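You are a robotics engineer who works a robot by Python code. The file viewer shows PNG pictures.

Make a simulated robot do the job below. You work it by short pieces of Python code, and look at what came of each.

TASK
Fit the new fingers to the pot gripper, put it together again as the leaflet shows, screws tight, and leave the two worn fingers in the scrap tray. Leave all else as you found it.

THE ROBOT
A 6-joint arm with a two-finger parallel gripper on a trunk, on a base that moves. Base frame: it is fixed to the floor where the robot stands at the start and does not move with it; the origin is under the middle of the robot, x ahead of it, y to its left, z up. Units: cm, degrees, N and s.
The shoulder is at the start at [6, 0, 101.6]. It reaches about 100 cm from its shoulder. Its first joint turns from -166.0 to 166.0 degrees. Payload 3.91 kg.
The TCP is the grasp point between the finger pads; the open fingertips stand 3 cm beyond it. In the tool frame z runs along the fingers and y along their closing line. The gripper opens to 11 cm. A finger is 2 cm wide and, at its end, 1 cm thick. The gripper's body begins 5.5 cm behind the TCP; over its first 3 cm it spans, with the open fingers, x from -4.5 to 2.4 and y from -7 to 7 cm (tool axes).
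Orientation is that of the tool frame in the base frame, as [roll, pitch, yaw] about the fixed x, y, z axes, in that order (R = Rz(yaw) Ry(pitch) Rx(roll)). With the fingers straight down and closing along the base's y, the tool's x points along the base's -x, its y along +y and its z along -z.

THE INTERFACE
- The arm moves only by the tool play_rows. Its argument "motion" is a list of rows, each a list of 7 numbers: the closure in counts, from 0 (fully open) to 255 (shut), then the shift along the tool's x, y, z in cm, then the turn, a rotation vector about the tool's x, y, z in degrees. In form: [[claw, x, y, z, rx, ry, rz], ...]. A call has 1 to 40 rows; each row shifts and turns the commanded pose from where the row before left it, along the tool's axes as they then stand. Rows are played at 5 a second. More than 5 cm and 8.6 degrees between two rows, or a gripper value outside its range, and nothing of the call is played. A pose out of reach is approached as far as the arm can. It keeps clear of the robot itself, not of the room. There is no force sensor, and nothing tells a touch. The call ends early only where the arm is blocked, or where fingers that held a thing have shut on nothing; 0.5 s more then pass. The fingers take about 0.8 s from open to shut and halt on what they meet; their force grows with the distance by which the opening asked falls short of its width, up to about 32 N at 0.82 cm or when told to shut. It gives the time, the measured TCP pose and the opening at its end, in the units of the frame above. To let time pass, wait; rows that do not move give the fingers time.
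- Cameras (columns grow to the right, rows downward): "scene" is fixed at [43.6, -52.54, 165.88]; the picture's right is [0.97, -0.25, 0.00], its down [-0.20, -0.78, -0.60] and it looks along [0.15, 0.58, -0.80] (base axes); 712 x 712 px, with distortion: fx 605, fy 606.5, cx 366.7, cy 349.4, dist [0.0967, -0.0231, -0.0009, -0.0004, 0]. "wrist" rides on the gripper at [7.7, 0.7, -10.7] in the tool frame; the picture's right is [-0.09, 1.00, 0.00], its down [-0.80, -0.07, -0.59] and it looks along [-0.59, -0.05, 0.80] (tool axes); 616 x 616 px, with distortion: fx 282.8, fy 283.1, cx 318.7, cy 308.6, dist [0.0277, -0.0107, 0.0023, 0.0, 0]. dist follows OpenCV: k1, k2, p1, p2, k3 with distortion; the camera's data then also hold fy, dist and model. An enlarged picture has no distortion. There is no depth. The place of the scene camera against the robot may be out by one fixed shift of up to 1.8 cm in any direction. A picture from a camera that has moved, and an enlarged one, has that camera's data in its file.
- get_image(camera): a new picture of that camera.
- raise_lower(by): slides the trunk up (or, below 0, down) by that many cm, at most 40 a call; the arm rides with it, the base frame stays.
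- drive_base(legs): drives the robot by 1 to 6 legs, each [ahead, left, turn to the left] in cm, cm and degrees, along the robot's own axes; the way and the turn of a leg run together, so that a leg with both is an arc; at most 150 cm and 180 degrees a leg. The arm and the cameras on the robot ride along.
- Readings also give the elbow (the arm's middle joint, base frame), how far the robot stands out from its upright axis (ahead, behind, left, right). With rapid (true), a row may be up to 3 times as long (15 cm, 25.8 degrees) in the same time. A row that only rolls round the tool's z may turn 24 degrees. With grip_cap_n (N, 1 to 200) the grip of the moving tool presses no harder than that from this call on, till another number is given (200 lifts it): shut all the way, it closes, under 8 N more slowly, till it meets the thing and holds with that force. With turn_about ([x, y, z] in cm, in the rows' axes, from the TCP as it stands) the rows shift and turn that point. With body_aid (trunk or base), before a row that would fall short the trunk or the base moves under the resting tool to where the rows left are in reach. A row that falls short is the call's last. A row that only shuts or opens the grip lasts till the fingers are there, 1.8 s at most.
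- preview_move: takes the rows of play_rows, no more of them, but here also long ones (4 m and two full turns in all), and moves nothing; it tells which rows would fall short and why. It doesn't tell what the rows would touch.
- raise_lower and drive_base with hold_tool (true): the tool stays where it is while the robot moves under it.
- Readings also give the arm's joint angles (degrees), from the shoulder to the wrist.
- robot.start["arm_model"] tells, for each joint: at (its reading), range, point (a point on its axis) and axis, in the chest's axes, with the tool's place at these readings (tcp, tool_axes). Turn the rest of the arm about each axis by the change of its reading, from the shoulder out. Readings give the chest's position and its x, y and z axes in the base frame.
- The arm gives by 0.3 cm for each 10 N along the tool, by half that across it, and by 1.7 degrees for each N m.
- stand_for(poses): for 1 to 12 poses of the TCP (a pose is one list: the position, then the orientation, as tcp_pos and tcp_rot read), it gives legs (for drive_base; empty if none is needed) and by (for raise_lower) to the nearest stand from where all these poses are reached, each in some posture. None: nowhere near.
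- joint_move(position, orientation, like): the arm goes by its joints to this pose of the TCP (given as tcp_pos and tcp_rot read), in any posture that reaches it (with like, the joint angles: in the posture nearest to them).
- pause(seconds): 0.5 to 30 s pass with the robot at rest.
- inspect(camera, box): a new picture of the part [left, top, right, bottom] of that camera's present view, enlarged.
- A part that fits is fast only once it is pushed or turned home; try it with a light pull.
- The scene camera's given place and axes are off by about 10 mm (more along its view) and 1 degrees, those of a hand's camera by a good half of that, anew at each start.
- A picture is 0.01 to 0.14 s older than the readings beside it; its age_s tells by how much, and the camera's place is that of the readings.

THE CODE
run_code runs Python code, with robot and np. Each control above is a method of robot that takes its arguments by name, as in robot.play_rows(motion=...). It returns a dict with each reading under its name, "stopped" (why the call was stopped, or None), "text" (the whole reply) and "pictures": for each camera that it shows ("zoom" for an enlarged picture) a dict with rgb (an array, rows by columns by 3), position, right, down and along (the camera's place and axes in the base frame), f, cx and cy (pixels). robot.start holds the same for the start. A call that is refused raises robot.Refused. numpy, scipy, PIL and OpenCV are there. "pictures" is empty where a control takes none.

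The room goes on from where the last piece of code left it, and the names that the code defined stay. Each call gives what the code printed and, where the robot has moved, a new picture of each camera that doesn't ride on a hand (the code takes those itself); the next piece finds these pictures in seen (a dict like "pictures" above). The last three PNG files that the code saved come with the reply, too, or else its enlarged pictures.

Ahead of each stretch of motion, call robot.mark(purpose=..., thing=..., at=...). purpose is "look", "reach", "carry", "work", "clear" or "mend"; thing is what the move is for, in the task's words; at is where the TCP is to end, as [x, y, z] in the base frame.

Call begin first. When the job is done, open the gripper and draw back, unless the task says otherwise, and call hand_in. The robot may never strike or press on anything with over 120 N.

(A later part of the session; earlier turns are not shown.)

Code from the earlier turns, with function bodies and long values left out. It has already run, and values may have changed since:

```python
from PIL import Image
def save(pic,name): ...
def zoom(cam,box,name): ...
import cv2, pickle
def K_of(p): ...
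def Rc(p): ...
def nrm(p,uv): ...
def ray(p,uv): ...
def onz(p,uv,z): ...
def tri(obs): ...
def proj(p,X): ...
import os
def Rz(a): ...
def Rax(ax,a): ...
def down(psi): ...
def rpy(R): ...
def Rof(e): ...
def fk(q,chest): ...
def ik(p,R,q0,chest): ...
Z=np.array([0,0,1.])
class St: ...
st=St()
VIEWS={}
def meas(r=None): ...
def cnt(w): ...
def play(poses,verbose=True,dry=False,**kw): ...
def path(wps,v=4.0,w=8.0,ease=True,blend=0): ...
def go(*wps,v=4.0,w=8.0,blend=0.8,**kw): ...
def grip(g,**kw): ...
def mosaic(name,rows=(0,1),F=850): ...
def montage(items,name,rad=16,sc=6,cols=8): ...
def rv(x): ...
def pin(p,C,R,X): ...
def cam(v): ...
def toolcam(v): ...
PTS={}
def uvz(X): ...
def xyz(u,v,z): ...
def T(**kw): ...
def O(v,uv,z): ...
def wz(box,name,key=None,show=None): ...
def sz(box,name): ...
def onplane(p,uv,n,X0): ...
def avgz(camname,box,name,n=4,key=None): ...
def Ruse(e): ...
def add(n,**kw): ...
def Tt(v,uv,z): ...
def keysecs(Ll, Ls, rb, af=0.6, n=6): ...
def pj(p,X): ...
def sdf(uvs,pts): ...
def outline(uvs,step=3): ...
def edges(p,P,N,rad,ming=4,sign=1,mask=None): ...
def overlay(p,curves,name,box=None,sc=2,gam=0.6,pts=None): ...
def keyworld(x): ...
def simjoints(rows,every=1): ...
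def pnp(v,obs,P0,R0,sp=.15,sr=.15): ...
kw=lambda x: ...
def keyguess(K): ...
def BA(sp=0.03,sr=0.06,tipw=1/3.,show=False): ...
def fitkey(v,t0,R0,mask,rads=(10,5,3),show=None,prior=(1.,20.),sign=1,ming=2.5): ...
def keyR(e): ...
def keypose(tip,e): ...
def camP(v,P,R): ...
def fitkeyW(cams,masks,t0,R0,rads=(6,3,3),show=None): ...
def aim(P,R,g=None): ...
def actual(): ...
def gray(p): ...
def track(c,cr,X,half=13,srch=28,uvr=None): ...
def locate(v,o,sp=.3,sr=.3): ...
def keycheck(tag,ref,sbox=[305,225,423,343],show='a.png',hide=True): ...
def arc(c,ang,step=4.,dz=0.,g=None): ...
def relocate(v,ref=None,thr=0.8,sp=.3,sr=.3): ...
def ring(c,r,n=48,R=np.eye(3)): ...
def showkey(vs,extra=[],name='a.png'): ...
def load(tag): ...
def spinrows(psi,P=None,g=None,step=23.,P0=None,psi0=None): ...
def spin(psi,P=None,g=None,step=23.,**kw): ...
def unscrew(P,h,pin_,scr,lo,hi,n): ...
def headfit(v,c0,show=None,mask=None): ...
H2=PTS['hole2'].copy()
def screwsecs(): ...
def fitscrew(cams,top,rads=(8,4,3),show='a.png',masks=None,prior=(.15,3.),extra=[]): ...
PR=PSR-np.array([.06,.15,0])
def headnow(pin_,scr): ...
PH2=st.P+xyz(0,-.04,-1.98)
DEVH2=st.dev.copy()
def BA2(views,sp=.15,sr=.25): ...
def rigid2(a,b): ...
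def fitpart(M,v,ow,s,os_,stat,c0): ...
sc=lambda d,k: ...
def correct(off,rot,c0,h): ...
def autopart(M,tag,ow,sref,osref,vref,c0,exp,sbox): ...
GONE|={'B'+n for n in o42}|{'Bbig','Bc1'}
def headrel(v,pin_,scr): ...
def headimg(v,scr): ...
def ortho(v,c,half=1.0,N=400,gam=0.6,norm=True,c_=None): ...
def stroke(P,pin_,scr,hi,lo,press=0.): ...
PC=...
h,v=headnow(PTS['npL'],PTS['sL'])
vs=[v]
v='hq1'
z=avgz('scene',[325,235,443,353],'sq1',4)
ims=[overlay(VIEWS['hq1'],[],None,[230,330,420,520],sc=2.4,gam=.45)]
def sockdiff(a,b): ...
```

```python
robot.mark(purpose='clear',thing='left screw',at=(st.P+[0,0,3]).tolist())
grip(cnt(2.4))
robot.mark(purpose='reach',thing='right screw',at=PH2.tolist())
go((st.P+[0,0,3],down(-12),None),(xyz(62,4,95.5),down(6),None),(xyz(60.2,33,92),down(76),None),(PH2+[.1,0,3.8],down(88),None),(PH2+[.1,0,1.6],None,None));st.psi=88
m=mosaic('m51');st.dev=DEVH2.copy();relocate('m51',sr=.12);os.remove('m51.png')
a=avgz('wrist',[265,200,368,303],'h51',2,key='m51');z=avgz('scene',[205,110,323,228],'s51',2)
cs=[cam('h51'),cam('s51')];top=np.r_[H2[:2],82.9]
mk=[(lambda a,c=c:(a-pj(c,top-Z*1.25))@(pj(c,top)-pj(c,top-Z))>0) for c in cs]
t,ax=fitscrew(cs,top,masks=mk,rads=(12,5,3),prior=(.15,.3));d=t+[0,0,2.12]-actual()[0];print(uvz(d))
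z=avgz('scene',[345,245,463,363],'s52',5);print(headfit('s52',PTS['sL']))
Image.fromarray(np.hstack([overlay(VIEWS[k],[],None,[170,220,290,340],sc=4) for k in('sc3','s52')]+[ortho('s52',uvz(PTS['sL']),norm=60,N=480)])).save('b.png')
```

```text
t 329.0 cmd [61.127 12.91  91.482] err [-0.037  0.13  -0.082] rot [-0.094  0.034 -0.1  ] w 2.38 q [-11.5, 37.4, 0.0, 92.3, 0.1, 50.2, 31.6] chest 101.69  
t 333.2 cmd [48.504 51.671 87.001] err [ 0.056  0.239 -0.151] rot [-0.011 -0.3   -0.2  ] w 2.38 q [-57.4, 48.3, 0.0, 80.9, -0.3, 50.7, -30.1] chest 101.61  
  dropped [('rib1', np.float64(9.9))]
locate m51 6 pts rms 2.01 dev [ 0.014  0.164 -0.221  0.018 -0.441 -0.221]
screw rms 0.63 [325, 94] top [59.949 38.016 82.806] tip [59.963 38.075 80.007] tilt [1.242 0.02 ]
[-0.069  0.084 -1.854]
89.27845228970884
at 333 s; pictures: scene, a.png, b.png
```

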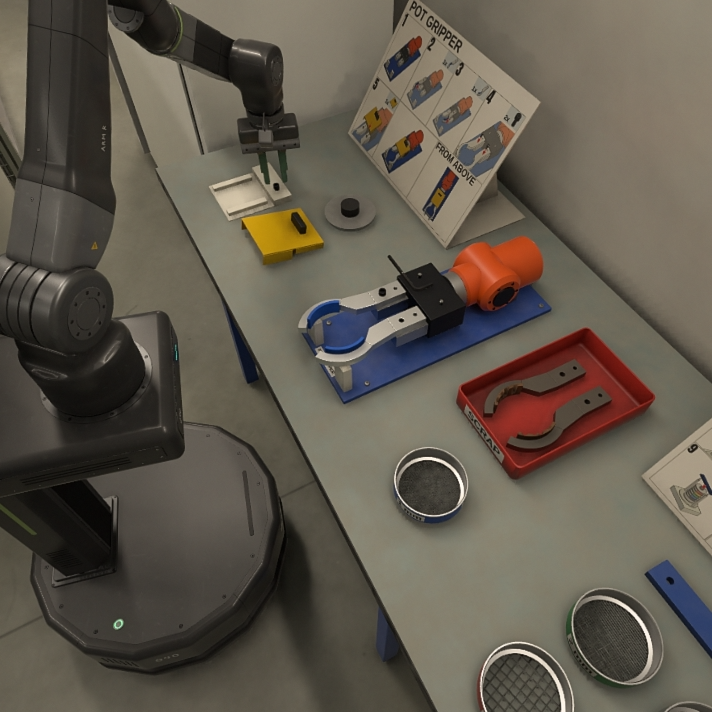

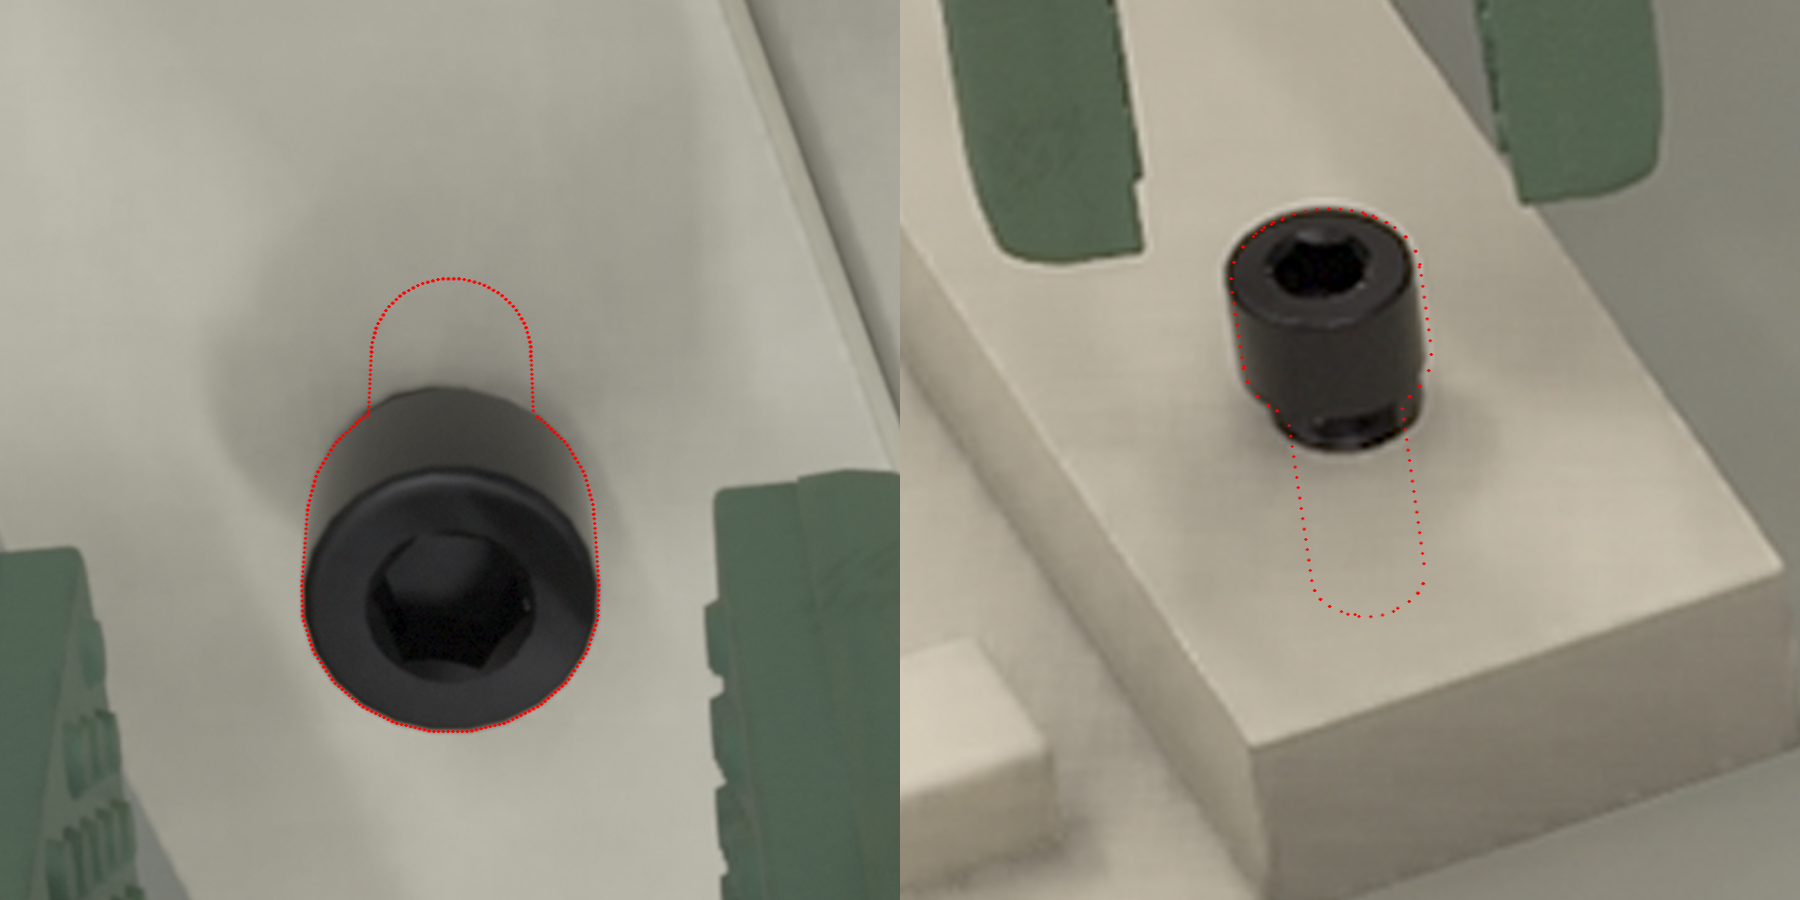

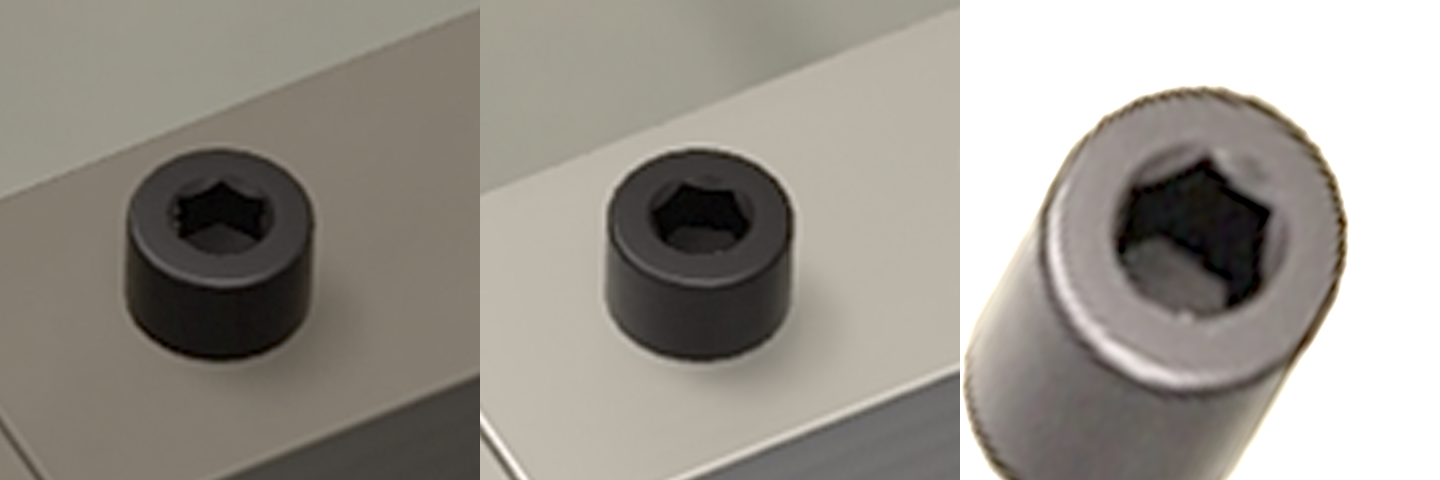

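```python
go((st.P+d*[.7,1.1,1],None,None),v=.8)
grip(255)
PIR=np.r_[PR[:2],94.0]
robot.mark(purpose='carry',thing='right screw into the right finger',at=(PR+[0,0,.6]).tolist())
p=st.P.copy();rows=[(p+[0,0,h],st.R,255) for h in(.3,.9,1.8)];play(rows+[r for r in path([(p+[0,0,5],None,None),(xyz(60.3,33,93),down(97),None),(xyz(62,-3,97),down(162),None),(PIR+[0,0,1.5],down(172),None),(PIR,None,None)]) if r[0][2]>p[2]+2.2]);st.psi=172
GONE.add('nbL')
m=mosaic('m53');st.dev=np.array([.05,.13,0,0,0,0.]);relocate('m53')
a=avgz('wrist',[265,200,368,303],'h53',2,key='m53');z=avgz('scene',[335,245,453,363],'s53',2)
Pa,Ra=actual();cs=[cam('h53'),cam('s53')];tp=Pa+Ra@[0,0,2.2];y0=pj(cs[1],tp-Z*2.8)[1]-3
t,ax=fitscrew(cs,tp,masks=[None,lambda a:a[1]>y0],extra=[ring(PTS['rbR'],.45)],prior=(.1,1.5));print(Ra.T@(t-Pa),uvz(PTS['rbR']-(t-2.8*ax)))
```

```text
t 334.6 cmd [48.442 51.742 85.147] err [-0.112  0.178 -0.217] rot [-0.011 -0.3   -0.2  ] w 2.38 q [-57.5, 50.2, 0.0, 81.2, -0.4, 48.4, -30.0] chest 101.61  
t 336.2 cmd [48.442 51.742 85.147] err [-0.182  0.178 -0.167] rot [-0.106 -0.197  0.4  ] w 1.24 q [-57.5, 50.1, 0.0, 81.2, -0.2, 48.6, -30.6] chest 101.61  
t 340.8 cmd [62.682  6.683 94.   ] err [-0.122  0.147 -0.13 ] rot [ 0.085 -0.113  0.   ] w 1.22 q [-3.9, 36.5, 0.0, 88.5, 0.1, 54.9, -168.1] chest 101.64  
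  dropped [('scr3', np.float64(4.8)), ('nLj1', np.float64(23.9)), ('rRj1', np.float64(32.4))]
locate m53 8 pts rms 1.16 dev [ 0.14   0.173 -0.031  0.147  0.024  0.03 ]
screw rms 0.8 [499, 18] top [62.47  -9.134 91.829] tip [62.577 -9.23  89.032] tilt [-1.338 -2.622]
[-0.072 -0.036  2.141] [-0.154  0.05  -0.622]
at 341 s; pictures: scene, m53.png, a.png
```

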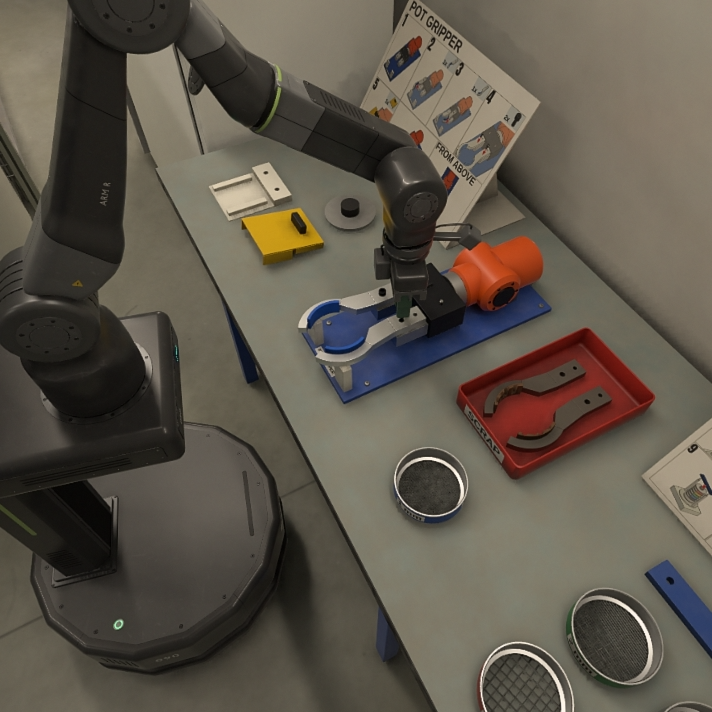

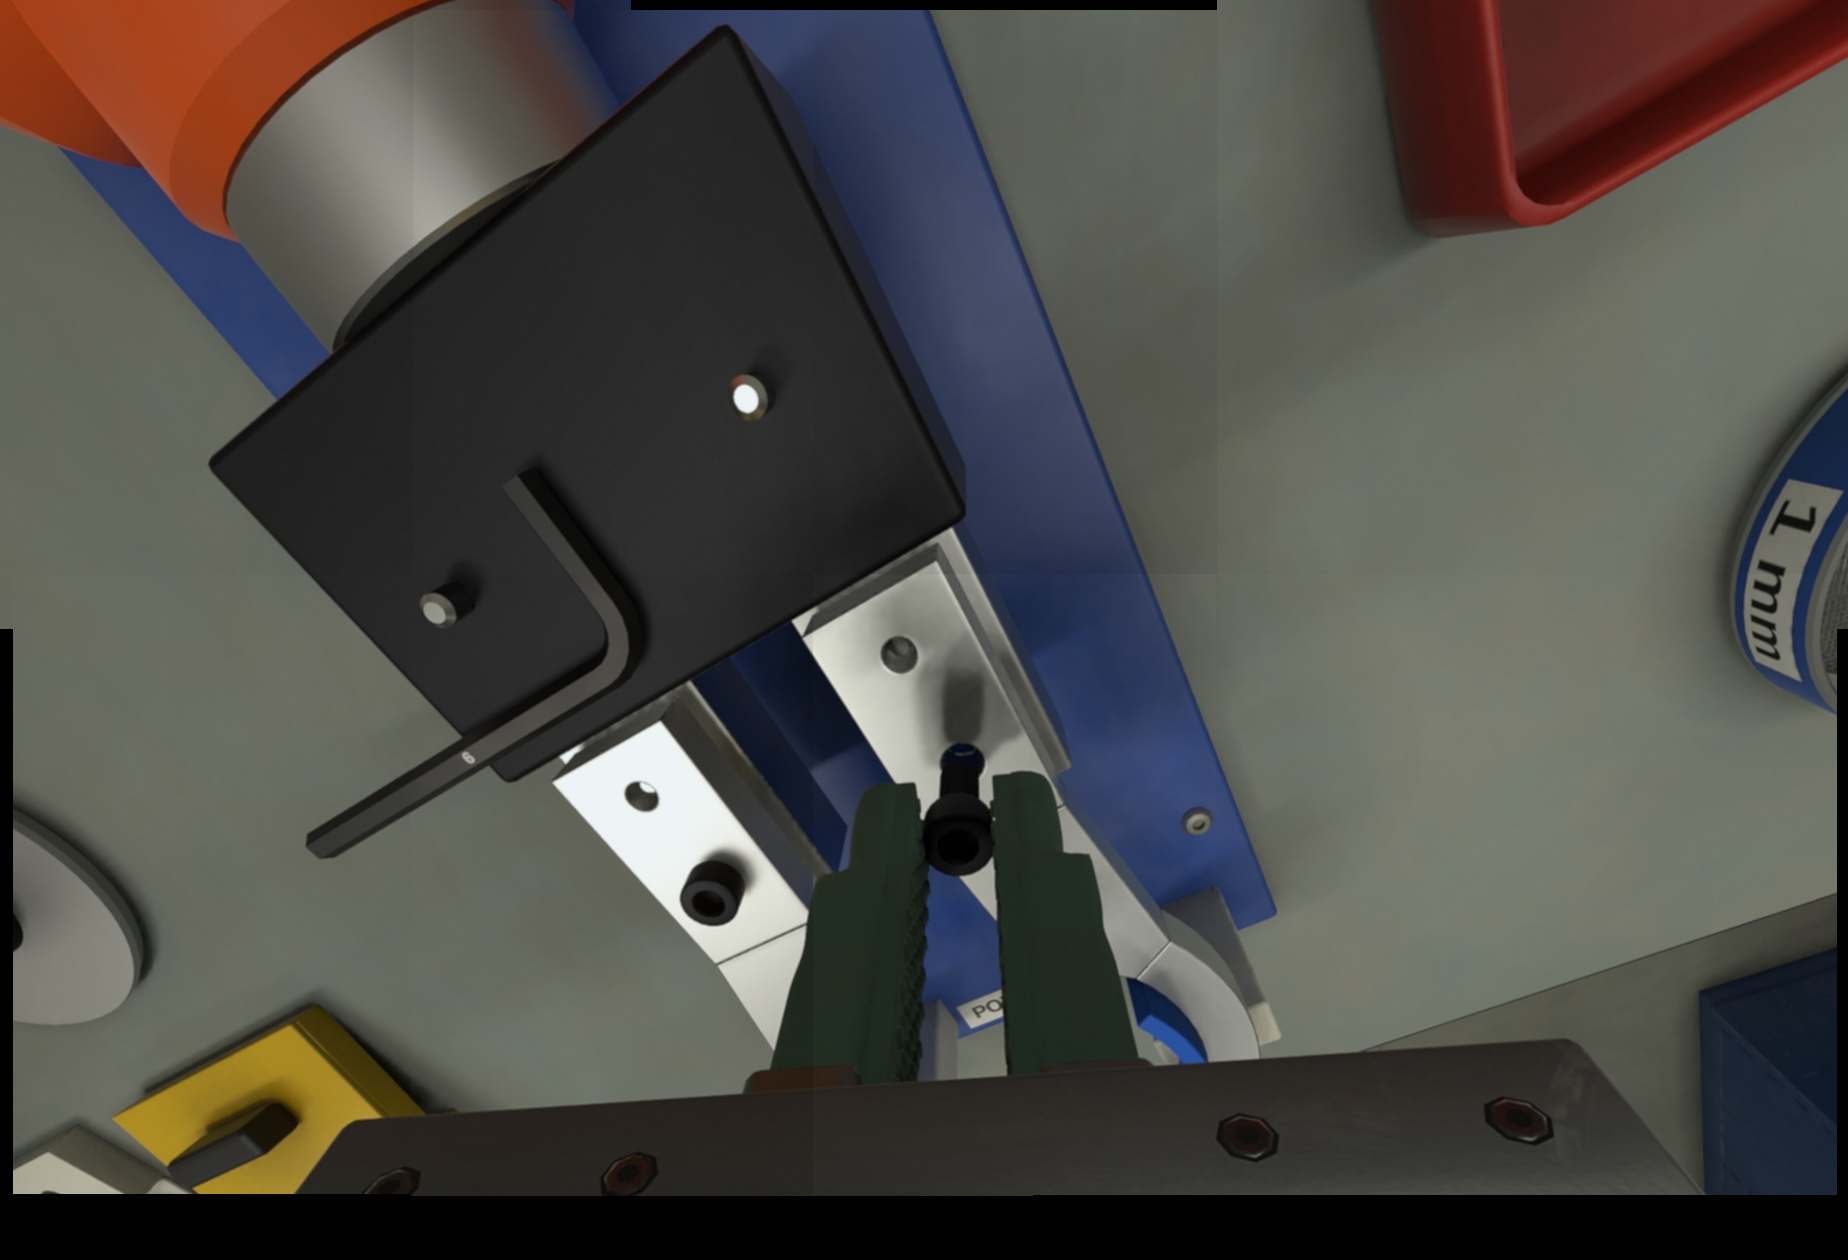

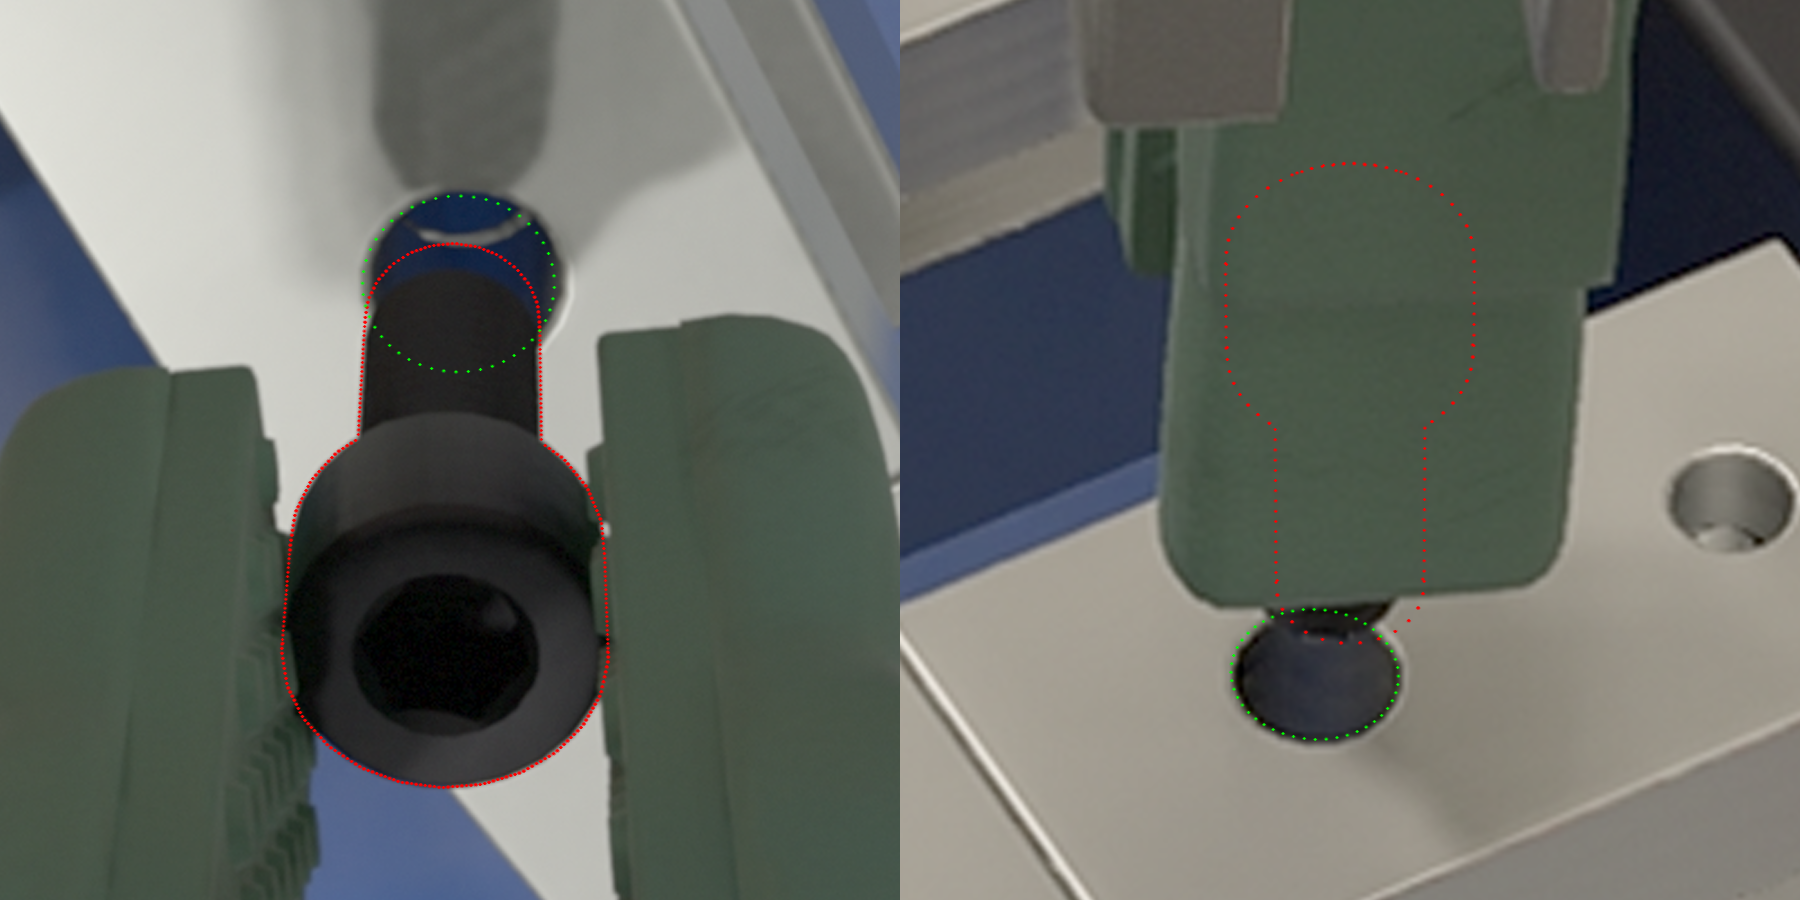

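```python
import inspect as _i
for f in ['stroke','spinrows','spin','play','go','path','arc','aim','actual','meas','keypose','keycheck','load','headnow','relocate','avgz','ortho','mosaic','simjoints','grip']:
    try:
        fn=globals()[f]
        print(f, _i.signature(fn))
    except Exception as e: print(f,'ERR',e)
print(st.P,st.g,st.psi,st.dev)
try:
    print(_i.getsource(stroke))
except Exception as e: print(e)
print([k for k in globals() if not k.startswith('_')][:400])
r=robot.get_image(camera='wrist')
from PIL import Image
Image.fromarray(r['pictures']['wrist']['rgb']).save('w.png')
print(r['text'])
```

```text
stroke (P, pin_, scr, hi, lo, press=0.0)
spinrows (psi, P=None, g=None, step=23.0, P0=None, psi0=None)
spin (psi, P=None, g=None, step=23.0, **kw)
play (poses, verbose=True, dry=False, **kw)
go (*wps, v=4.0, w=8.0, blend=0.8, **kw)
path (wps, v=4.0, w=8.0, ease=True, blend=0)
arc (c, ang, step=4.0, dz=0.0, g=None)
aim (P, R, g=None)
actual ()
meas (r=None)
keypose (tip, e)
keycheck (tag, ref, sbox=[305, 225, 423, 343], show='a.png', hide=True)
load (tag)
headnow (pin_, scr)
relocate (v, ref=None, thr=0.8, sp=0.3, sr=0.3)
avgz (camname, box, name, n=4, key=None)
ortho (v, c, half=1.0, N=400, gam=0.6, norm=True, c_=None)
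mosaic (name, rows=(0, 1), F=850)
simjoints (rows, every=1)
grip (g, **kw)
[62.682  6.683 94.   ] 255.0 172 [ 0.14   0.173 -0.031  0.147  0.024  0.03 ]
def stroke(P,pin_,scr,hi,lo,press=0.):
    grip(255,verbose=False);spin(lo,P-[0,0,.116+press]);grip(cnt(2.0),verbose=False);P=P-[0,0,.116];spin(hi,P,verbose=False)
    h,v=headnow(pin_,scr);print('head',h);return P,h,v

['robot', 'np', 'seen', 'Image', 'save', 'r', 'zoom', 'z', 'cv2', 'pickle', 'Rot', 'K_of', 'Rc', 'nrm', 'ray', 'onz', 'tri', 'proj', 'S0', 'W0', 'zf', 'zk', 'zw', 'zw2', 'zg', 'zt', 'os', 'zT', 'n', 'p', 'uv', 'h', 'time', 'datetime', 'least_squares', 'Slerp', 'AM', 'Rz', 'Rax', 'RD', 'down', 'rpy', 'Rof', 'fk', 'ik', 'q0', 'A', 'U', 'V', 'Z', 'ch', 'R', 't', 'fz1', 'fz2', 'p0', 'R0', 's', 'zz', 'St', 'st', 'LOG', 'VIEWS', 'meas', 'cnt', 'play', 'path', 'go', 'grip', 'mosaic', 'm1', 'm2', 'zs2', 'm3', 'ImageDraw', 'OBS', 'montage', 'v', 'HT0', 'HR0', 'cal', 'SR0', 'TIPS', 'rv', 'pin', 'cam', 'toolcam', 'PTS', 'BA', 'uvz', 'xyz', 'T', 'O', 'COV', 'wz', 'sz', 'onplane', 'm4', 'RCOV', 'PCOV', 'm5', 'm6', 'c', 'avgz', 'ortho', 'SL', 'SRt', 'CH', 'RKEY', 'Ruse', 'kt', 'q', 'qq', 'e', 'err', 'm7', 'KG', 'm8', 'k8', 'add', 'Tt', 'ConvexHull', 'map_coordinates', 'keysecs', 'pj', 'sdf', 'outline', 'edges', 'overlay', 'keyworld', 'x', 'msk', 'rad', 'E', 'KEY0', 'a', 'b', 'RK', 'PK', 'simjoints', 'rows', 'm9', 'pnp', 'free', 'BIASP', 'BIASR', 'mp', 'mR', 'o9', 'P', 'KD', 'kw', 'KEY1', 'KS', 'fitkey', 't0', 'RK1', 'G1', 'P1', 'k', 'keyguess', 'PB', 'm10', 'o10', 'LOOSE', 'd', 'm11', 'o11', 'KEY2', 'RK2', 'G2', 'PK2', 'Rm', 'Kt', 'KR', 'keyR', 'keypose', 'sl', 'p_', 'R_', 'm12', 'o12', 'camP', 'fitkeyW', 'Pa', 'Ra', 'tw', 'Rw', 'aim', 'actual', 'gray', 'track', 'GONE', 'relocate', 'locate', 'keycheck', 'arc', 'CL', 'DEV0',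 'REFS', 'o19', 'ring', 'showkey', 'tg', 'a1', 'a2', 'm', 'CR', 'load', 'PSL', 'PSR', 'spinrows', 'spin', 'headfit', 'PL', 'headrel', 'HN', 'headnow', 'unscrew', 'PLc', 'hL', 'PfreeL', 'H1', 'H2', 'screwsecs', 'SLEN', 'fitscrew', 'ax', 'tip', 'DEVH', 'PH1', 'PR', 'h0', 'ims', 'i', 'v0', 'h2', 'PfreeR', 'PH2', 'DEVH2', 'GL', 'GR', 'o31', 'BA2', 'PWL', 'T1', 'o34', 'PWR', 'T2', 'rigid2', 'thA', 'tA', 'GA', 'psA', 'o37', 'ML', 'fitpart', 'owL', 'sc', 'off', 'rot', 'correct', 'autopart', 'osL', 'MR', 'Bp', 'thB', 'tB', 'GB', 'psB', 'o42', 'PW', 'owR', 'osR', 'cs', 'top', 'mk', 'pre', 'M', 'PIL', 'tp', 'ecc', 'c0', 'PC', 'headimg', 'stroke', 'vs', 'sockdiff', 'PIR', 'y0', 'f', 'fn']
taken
at 341 s; pictures: w.png
```

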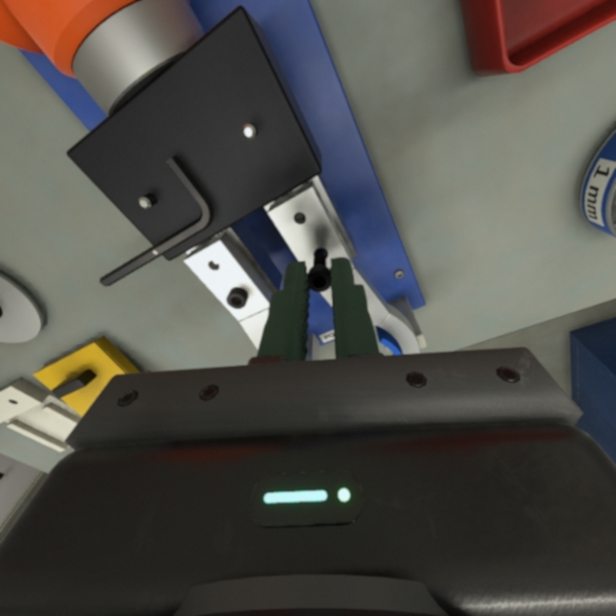

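```python
p=st.P+xyz(-.04,-.05,0)
robot.mark(purpose='carry',thing='right screw',at=[float(a) for a in p-[0,0,2.1]])
play([(p-[0,0,h],st.R,255) for h in(.2,.5,.85,1.25,1.6,1.87,2.03,2.1)])
avgz('wrist',[265,205,368,308],'ri1',2);avgz('scene',[345,245,463,363],'ris1',2)
Image.fromarray(np.hstack([overlay(VIEWS['ri1'],[],None,sc=800.5/616),overlay(VIEWS['ris1'],[],None,sc=800.5/712)])).save('a.png')
print(headnow(PTS['rpR'],PTS['sR']))
```

```text
t 342.4 cmd [62.656  6.624 91.9  ] err [-0.266  0.176  0.05 ] rot [ 0.071 -0.212 -0.1  ] w 1.22 q [-3.8, 38.2, 0.0, 89.5, 0.1, 52.1, -168.2] chest 101.65  
(np.float64(89.815), 'hh26')
at 342 s; pictures: scene, a.png
```

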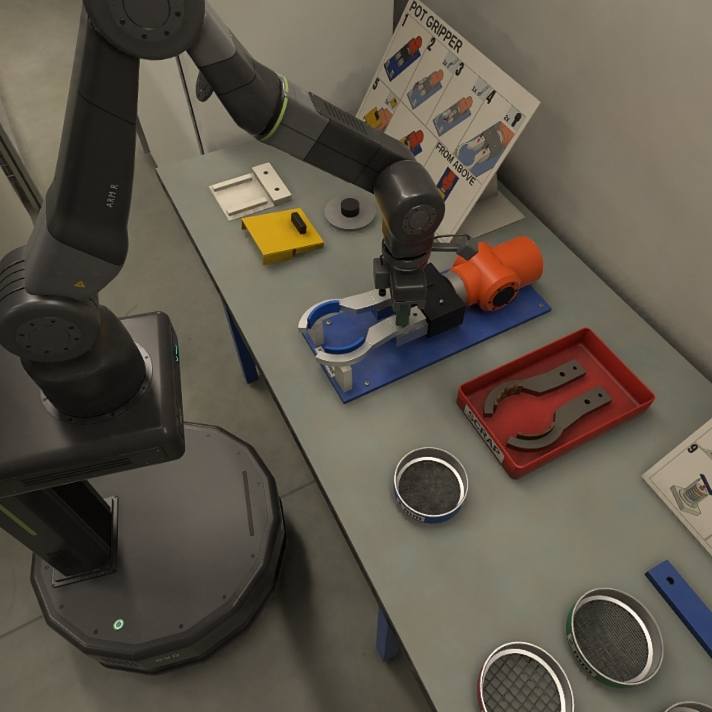

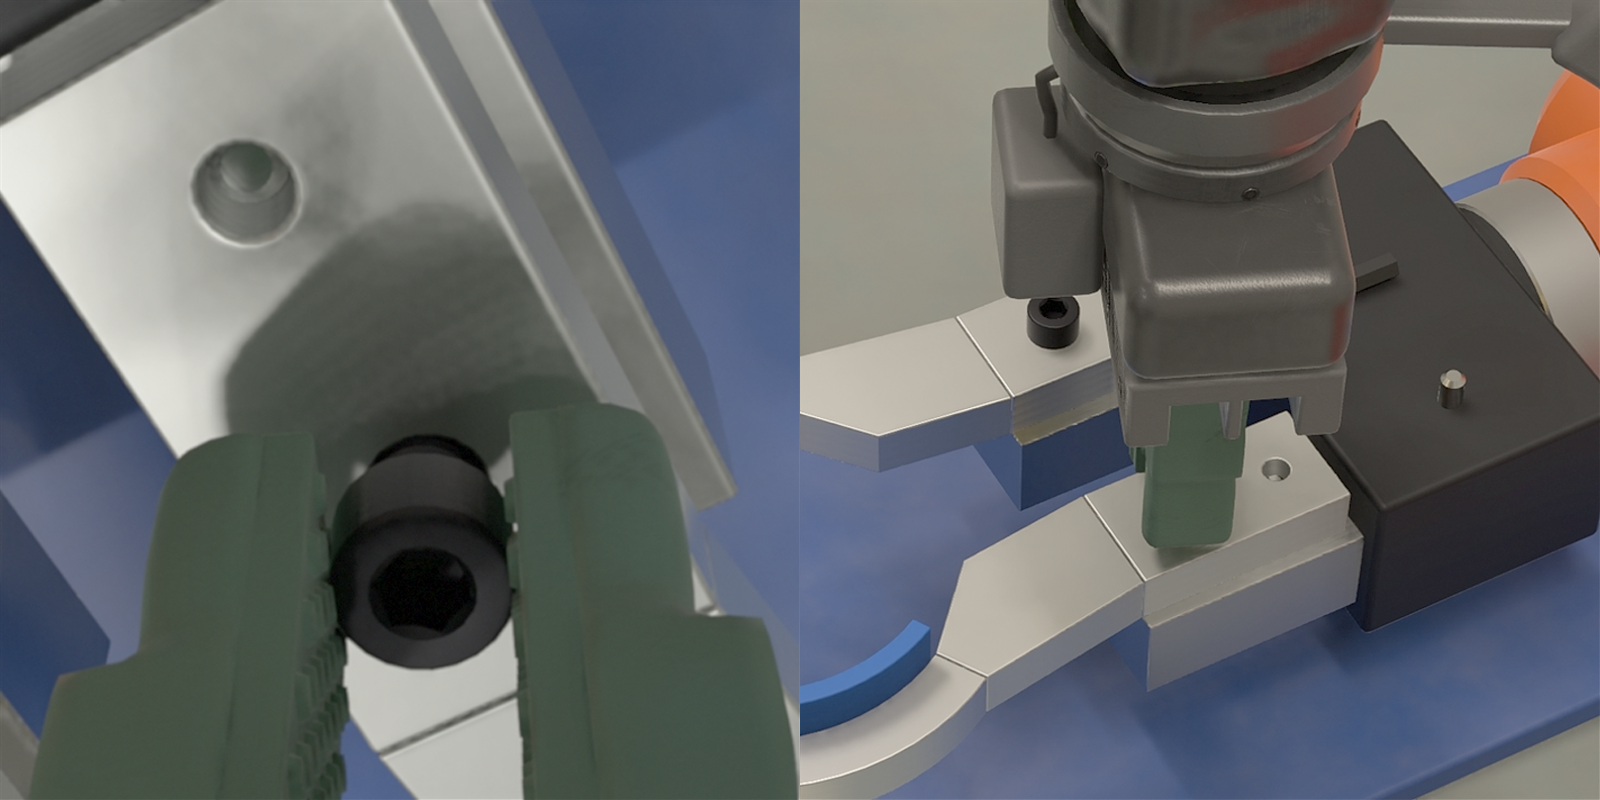

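```python
GONE.add('rbR') if isinstance(GONE,set) else GONE.append('rbR')
ecc=np.array([-.06,0,0]);c0=st.P+st.R@ecc;print(c0)
robot.mark(purpose='work',thing='right screw',at=[float(a) for a in c0-[0,0,.16]])
rows=[(p_-R_@ecc,R_,g) for p_,R_,g in spinrows(-164,c0-[0,0,.14],P0=c0)]
play(rows);st.psi=-164
h,v=headnow(PTS['rpR'],PTS['sR']);print(h)
overlay(VIEWS[v],[],'a.png',sc=1.)
```

```text
[62.597  6.633 91.9  ]
t 346.0 cmd [62.655  6.649 91.76 ] err [-0.235  0.271 -0.01 ] rot [-0.192 -0.055  0.1  ] w 1.19 q [-4.0, 38.4, 0.0, 89.5, -0.3, 51.9, 168.1] chest 101.64  
89.665
at 346 s; pictures: scene, a.png
```

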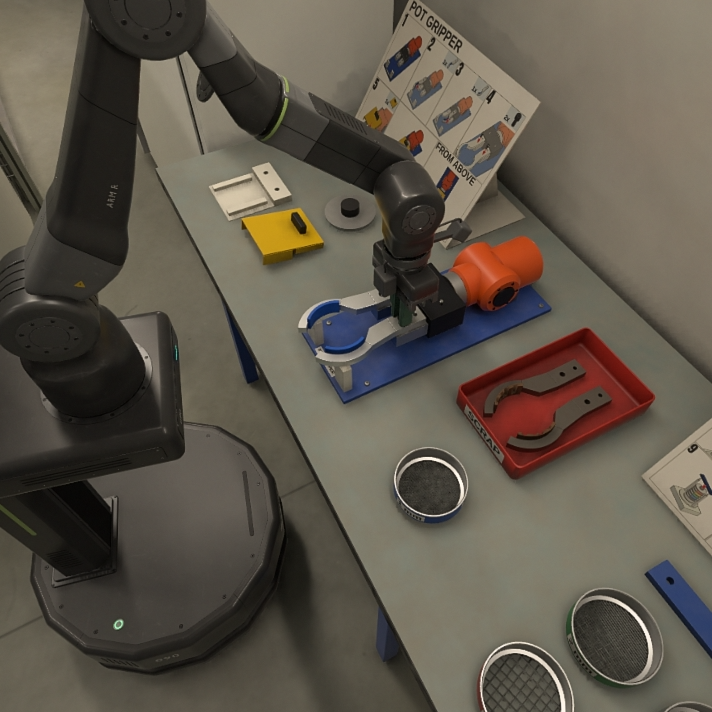

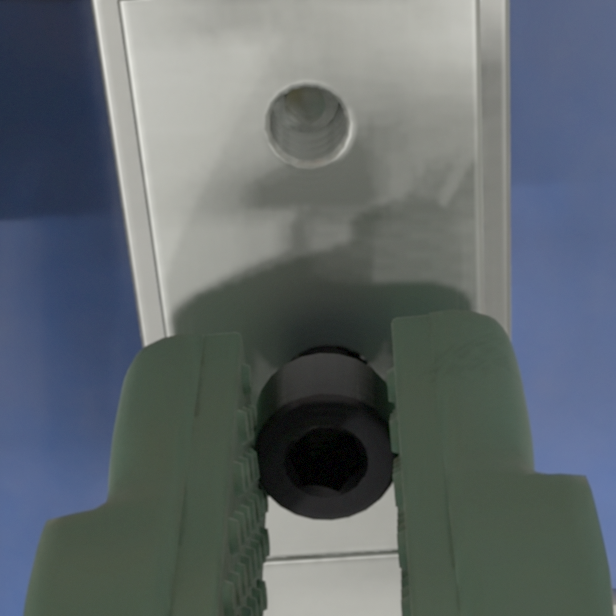

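```python
PCR=np.array([62.61,6.65,91.80])
robot.mark(purpose='work',thing='right screw',at=[62.61,6.65,91.5])
grip(cnt(2.0),verbose=False);spin(172,PCR)
h,v=headnow(PTS['rpR'],PTS['sR']);print(h,headrel(v,PTS['rpR'],PTS['sR']));vs=[v]
for i in range(2):
    PCR,h,v=stroke(PCR,PTS['rpR'],PTS['sR'],172,-164);vs.append(v)
Image.fromarray(np.hstack([headimg(v,PTS['sR']) for v in vs])).save('a.png')
```

```text
t 350.9 cmd [62.61  6.65 91.8 ] err [-0.09  0.15 -0.08] rot [-0.099  0.014  0.2  ] w 2.0 q [-3.9, 38.5, 0.0, 89.7, -0.1, 51.7, -168.3] chest 101.64  
89.755 (np.float64(89.755), np.float64(0.02), np.float64(-0.02))
t 356.0 cmd [62.61   6.65  91.684] err [-0.04   0.1   -0.214] rot [-0.385 -0.11  -0.   ] w 1.21 q [-4.1, 38.6, 0.0, 89.7, -0.5, 51.4, 168.4] chest 101.64  
head 89.655
t 365.5 cmd [62.61   6.65  91.568] err [-0.13   0.18  -0.148] rot [-0.096 -0.027 -0.1  ] w 1.21 q [-3.9, 38.8, 0.0, 89.7, -0.1, 51.4, 167.9] chest 101.64  
head 89.495
at 370 s; pictures: scene, a.png
```

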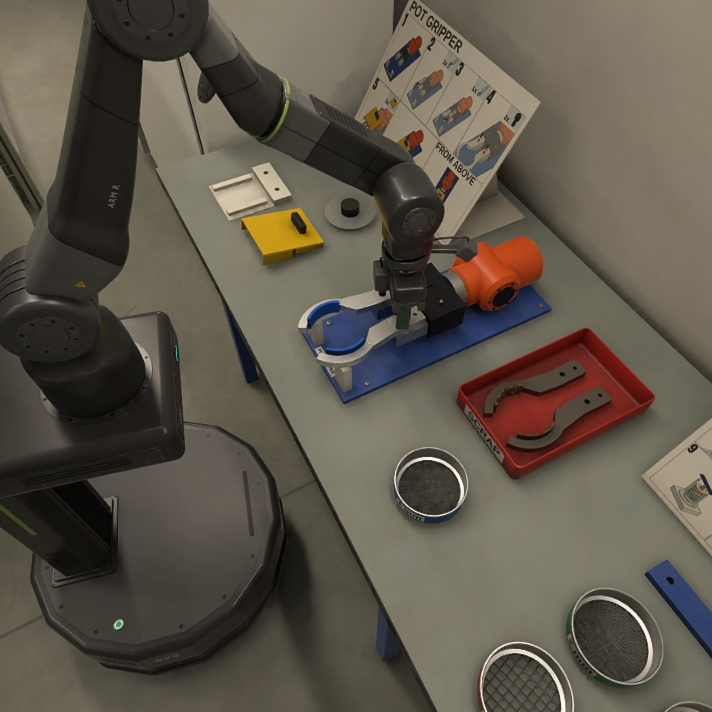

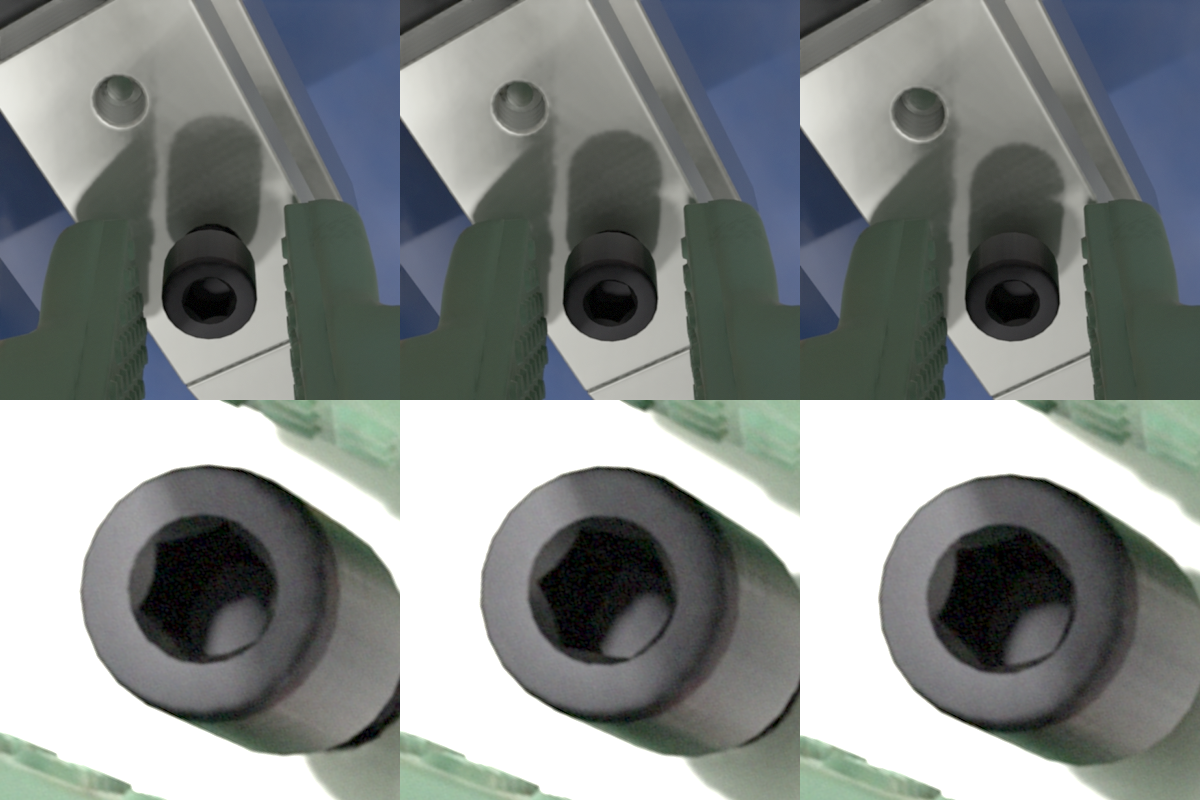

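```python
robot.mark(purpose='work',thing='right screw',at=[62.61,6.65,91.5])
vs=[]
grip(255,verbose=False);spin(-164,[62.61,6.65,91.48]);grip(cnt(2.0),verbose=False);spin(172,[62.61,6.65,91.59],verbose=False)
h,v=headnow(PTS['rpR'],PTS['sR']);print(h);vs.append(v)
grip(255,verbose=False);h,v0=headnow(PTS['rpR'],PTS['sR']);spin(-164,[62.61,6.65,91.49])
h,v=headnow(PTS['rpR'],PTS['sR']);print(h,sockdiff(v0,v));vs+=[v0,v]
Image.fromarray(np.hstack([headimg(v,PTS['sR']) for v in vs])).save('a.png')
```

```text
t 375.1 cmd [62.61  6.65 91.48] err [-0.04  0.17 -0.04] rot [-0.425 -0.33   0.099] w 1.2 q [-4.1, 38.7, 0.0, 89.9, -0.5, 51.0, 168.3] chest 101.64  
89.415
t 384.8 cmd [62.61  6.65 91.49] err [-0.11  0.25 -0.12] rot [-0.192 -0.055 -0.3  ] w 1.21 q [-4.0, 38.8, 0.0, 89.7, -0.2, 51.3, 168.4] chest 101.64  
89.315 0.7711212799850248
at 385 s; pictures: scene, a.png
```

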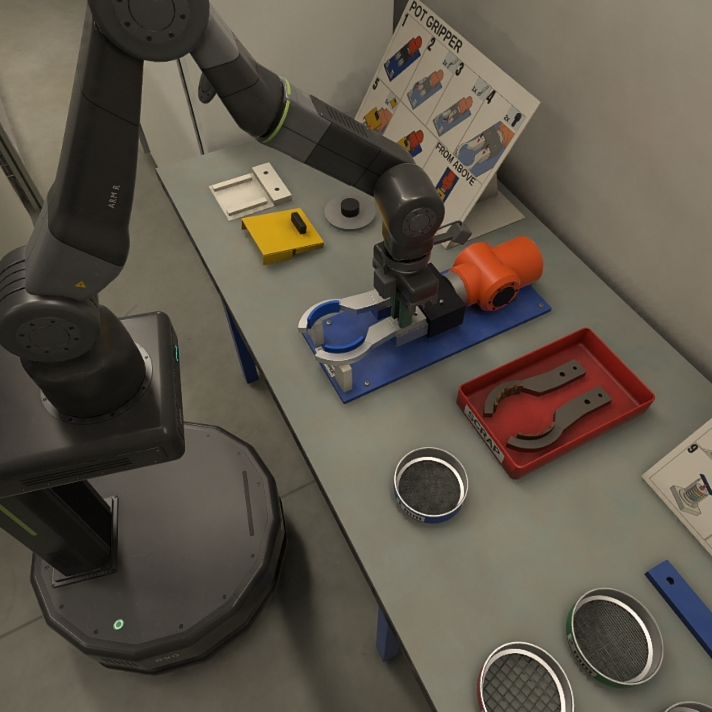

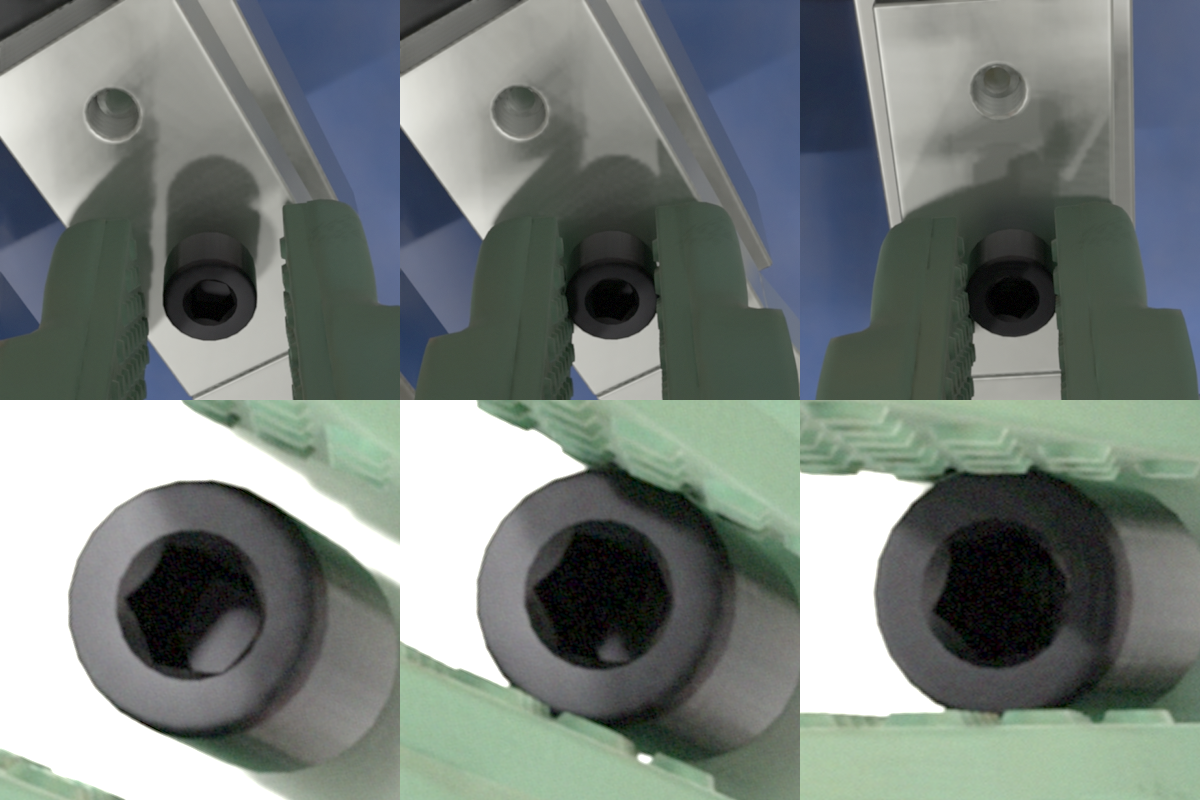

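```python
robot.mark(purpose='work',thing='right screw',at=[62.61,6.65,91.5])
grip(cnt(2.0),verbose=False);spin(172,[62.61,6.65,91.58],verbose=False)
h,v1=headnow(PTS['rpR'],PTS['sR']);print(h)
grip(255,verbose=False);h,v0=headnow(PTS['rpR'],PTS['sR']);spin(-8,[62.61,6.65,91.51])
avgz('wrist',[265,205,368,308],'rl',3);c=camP('rl',st.P+st.dev[:3]*[1,1,0],st.R);VIEWS['rl']['c']=c;VIEWS['rl']['h']=89.25
Image.fromarray(np.hstack([headimg(v,PTS['sR']) for v in (v1,v0,'rl')])).save('a.png')
avgz('scene',[345,245,463,363],'srl',3);overlay(VIEWS['srl'],[],'b.png',sc=1.)
```

```text
89.285
t 392.8 cmd [62.61  6.65 91.51] err [-0.19  0.15  0.05] rot [-0.113 -0.085  0.2  ] w 1.22 q [-4.0, 38.8, 0.0, 89.8, -0.2, 51.5, 12.0] chest 101.64
at 393 s; pictures: scene, a.png, b.png
```

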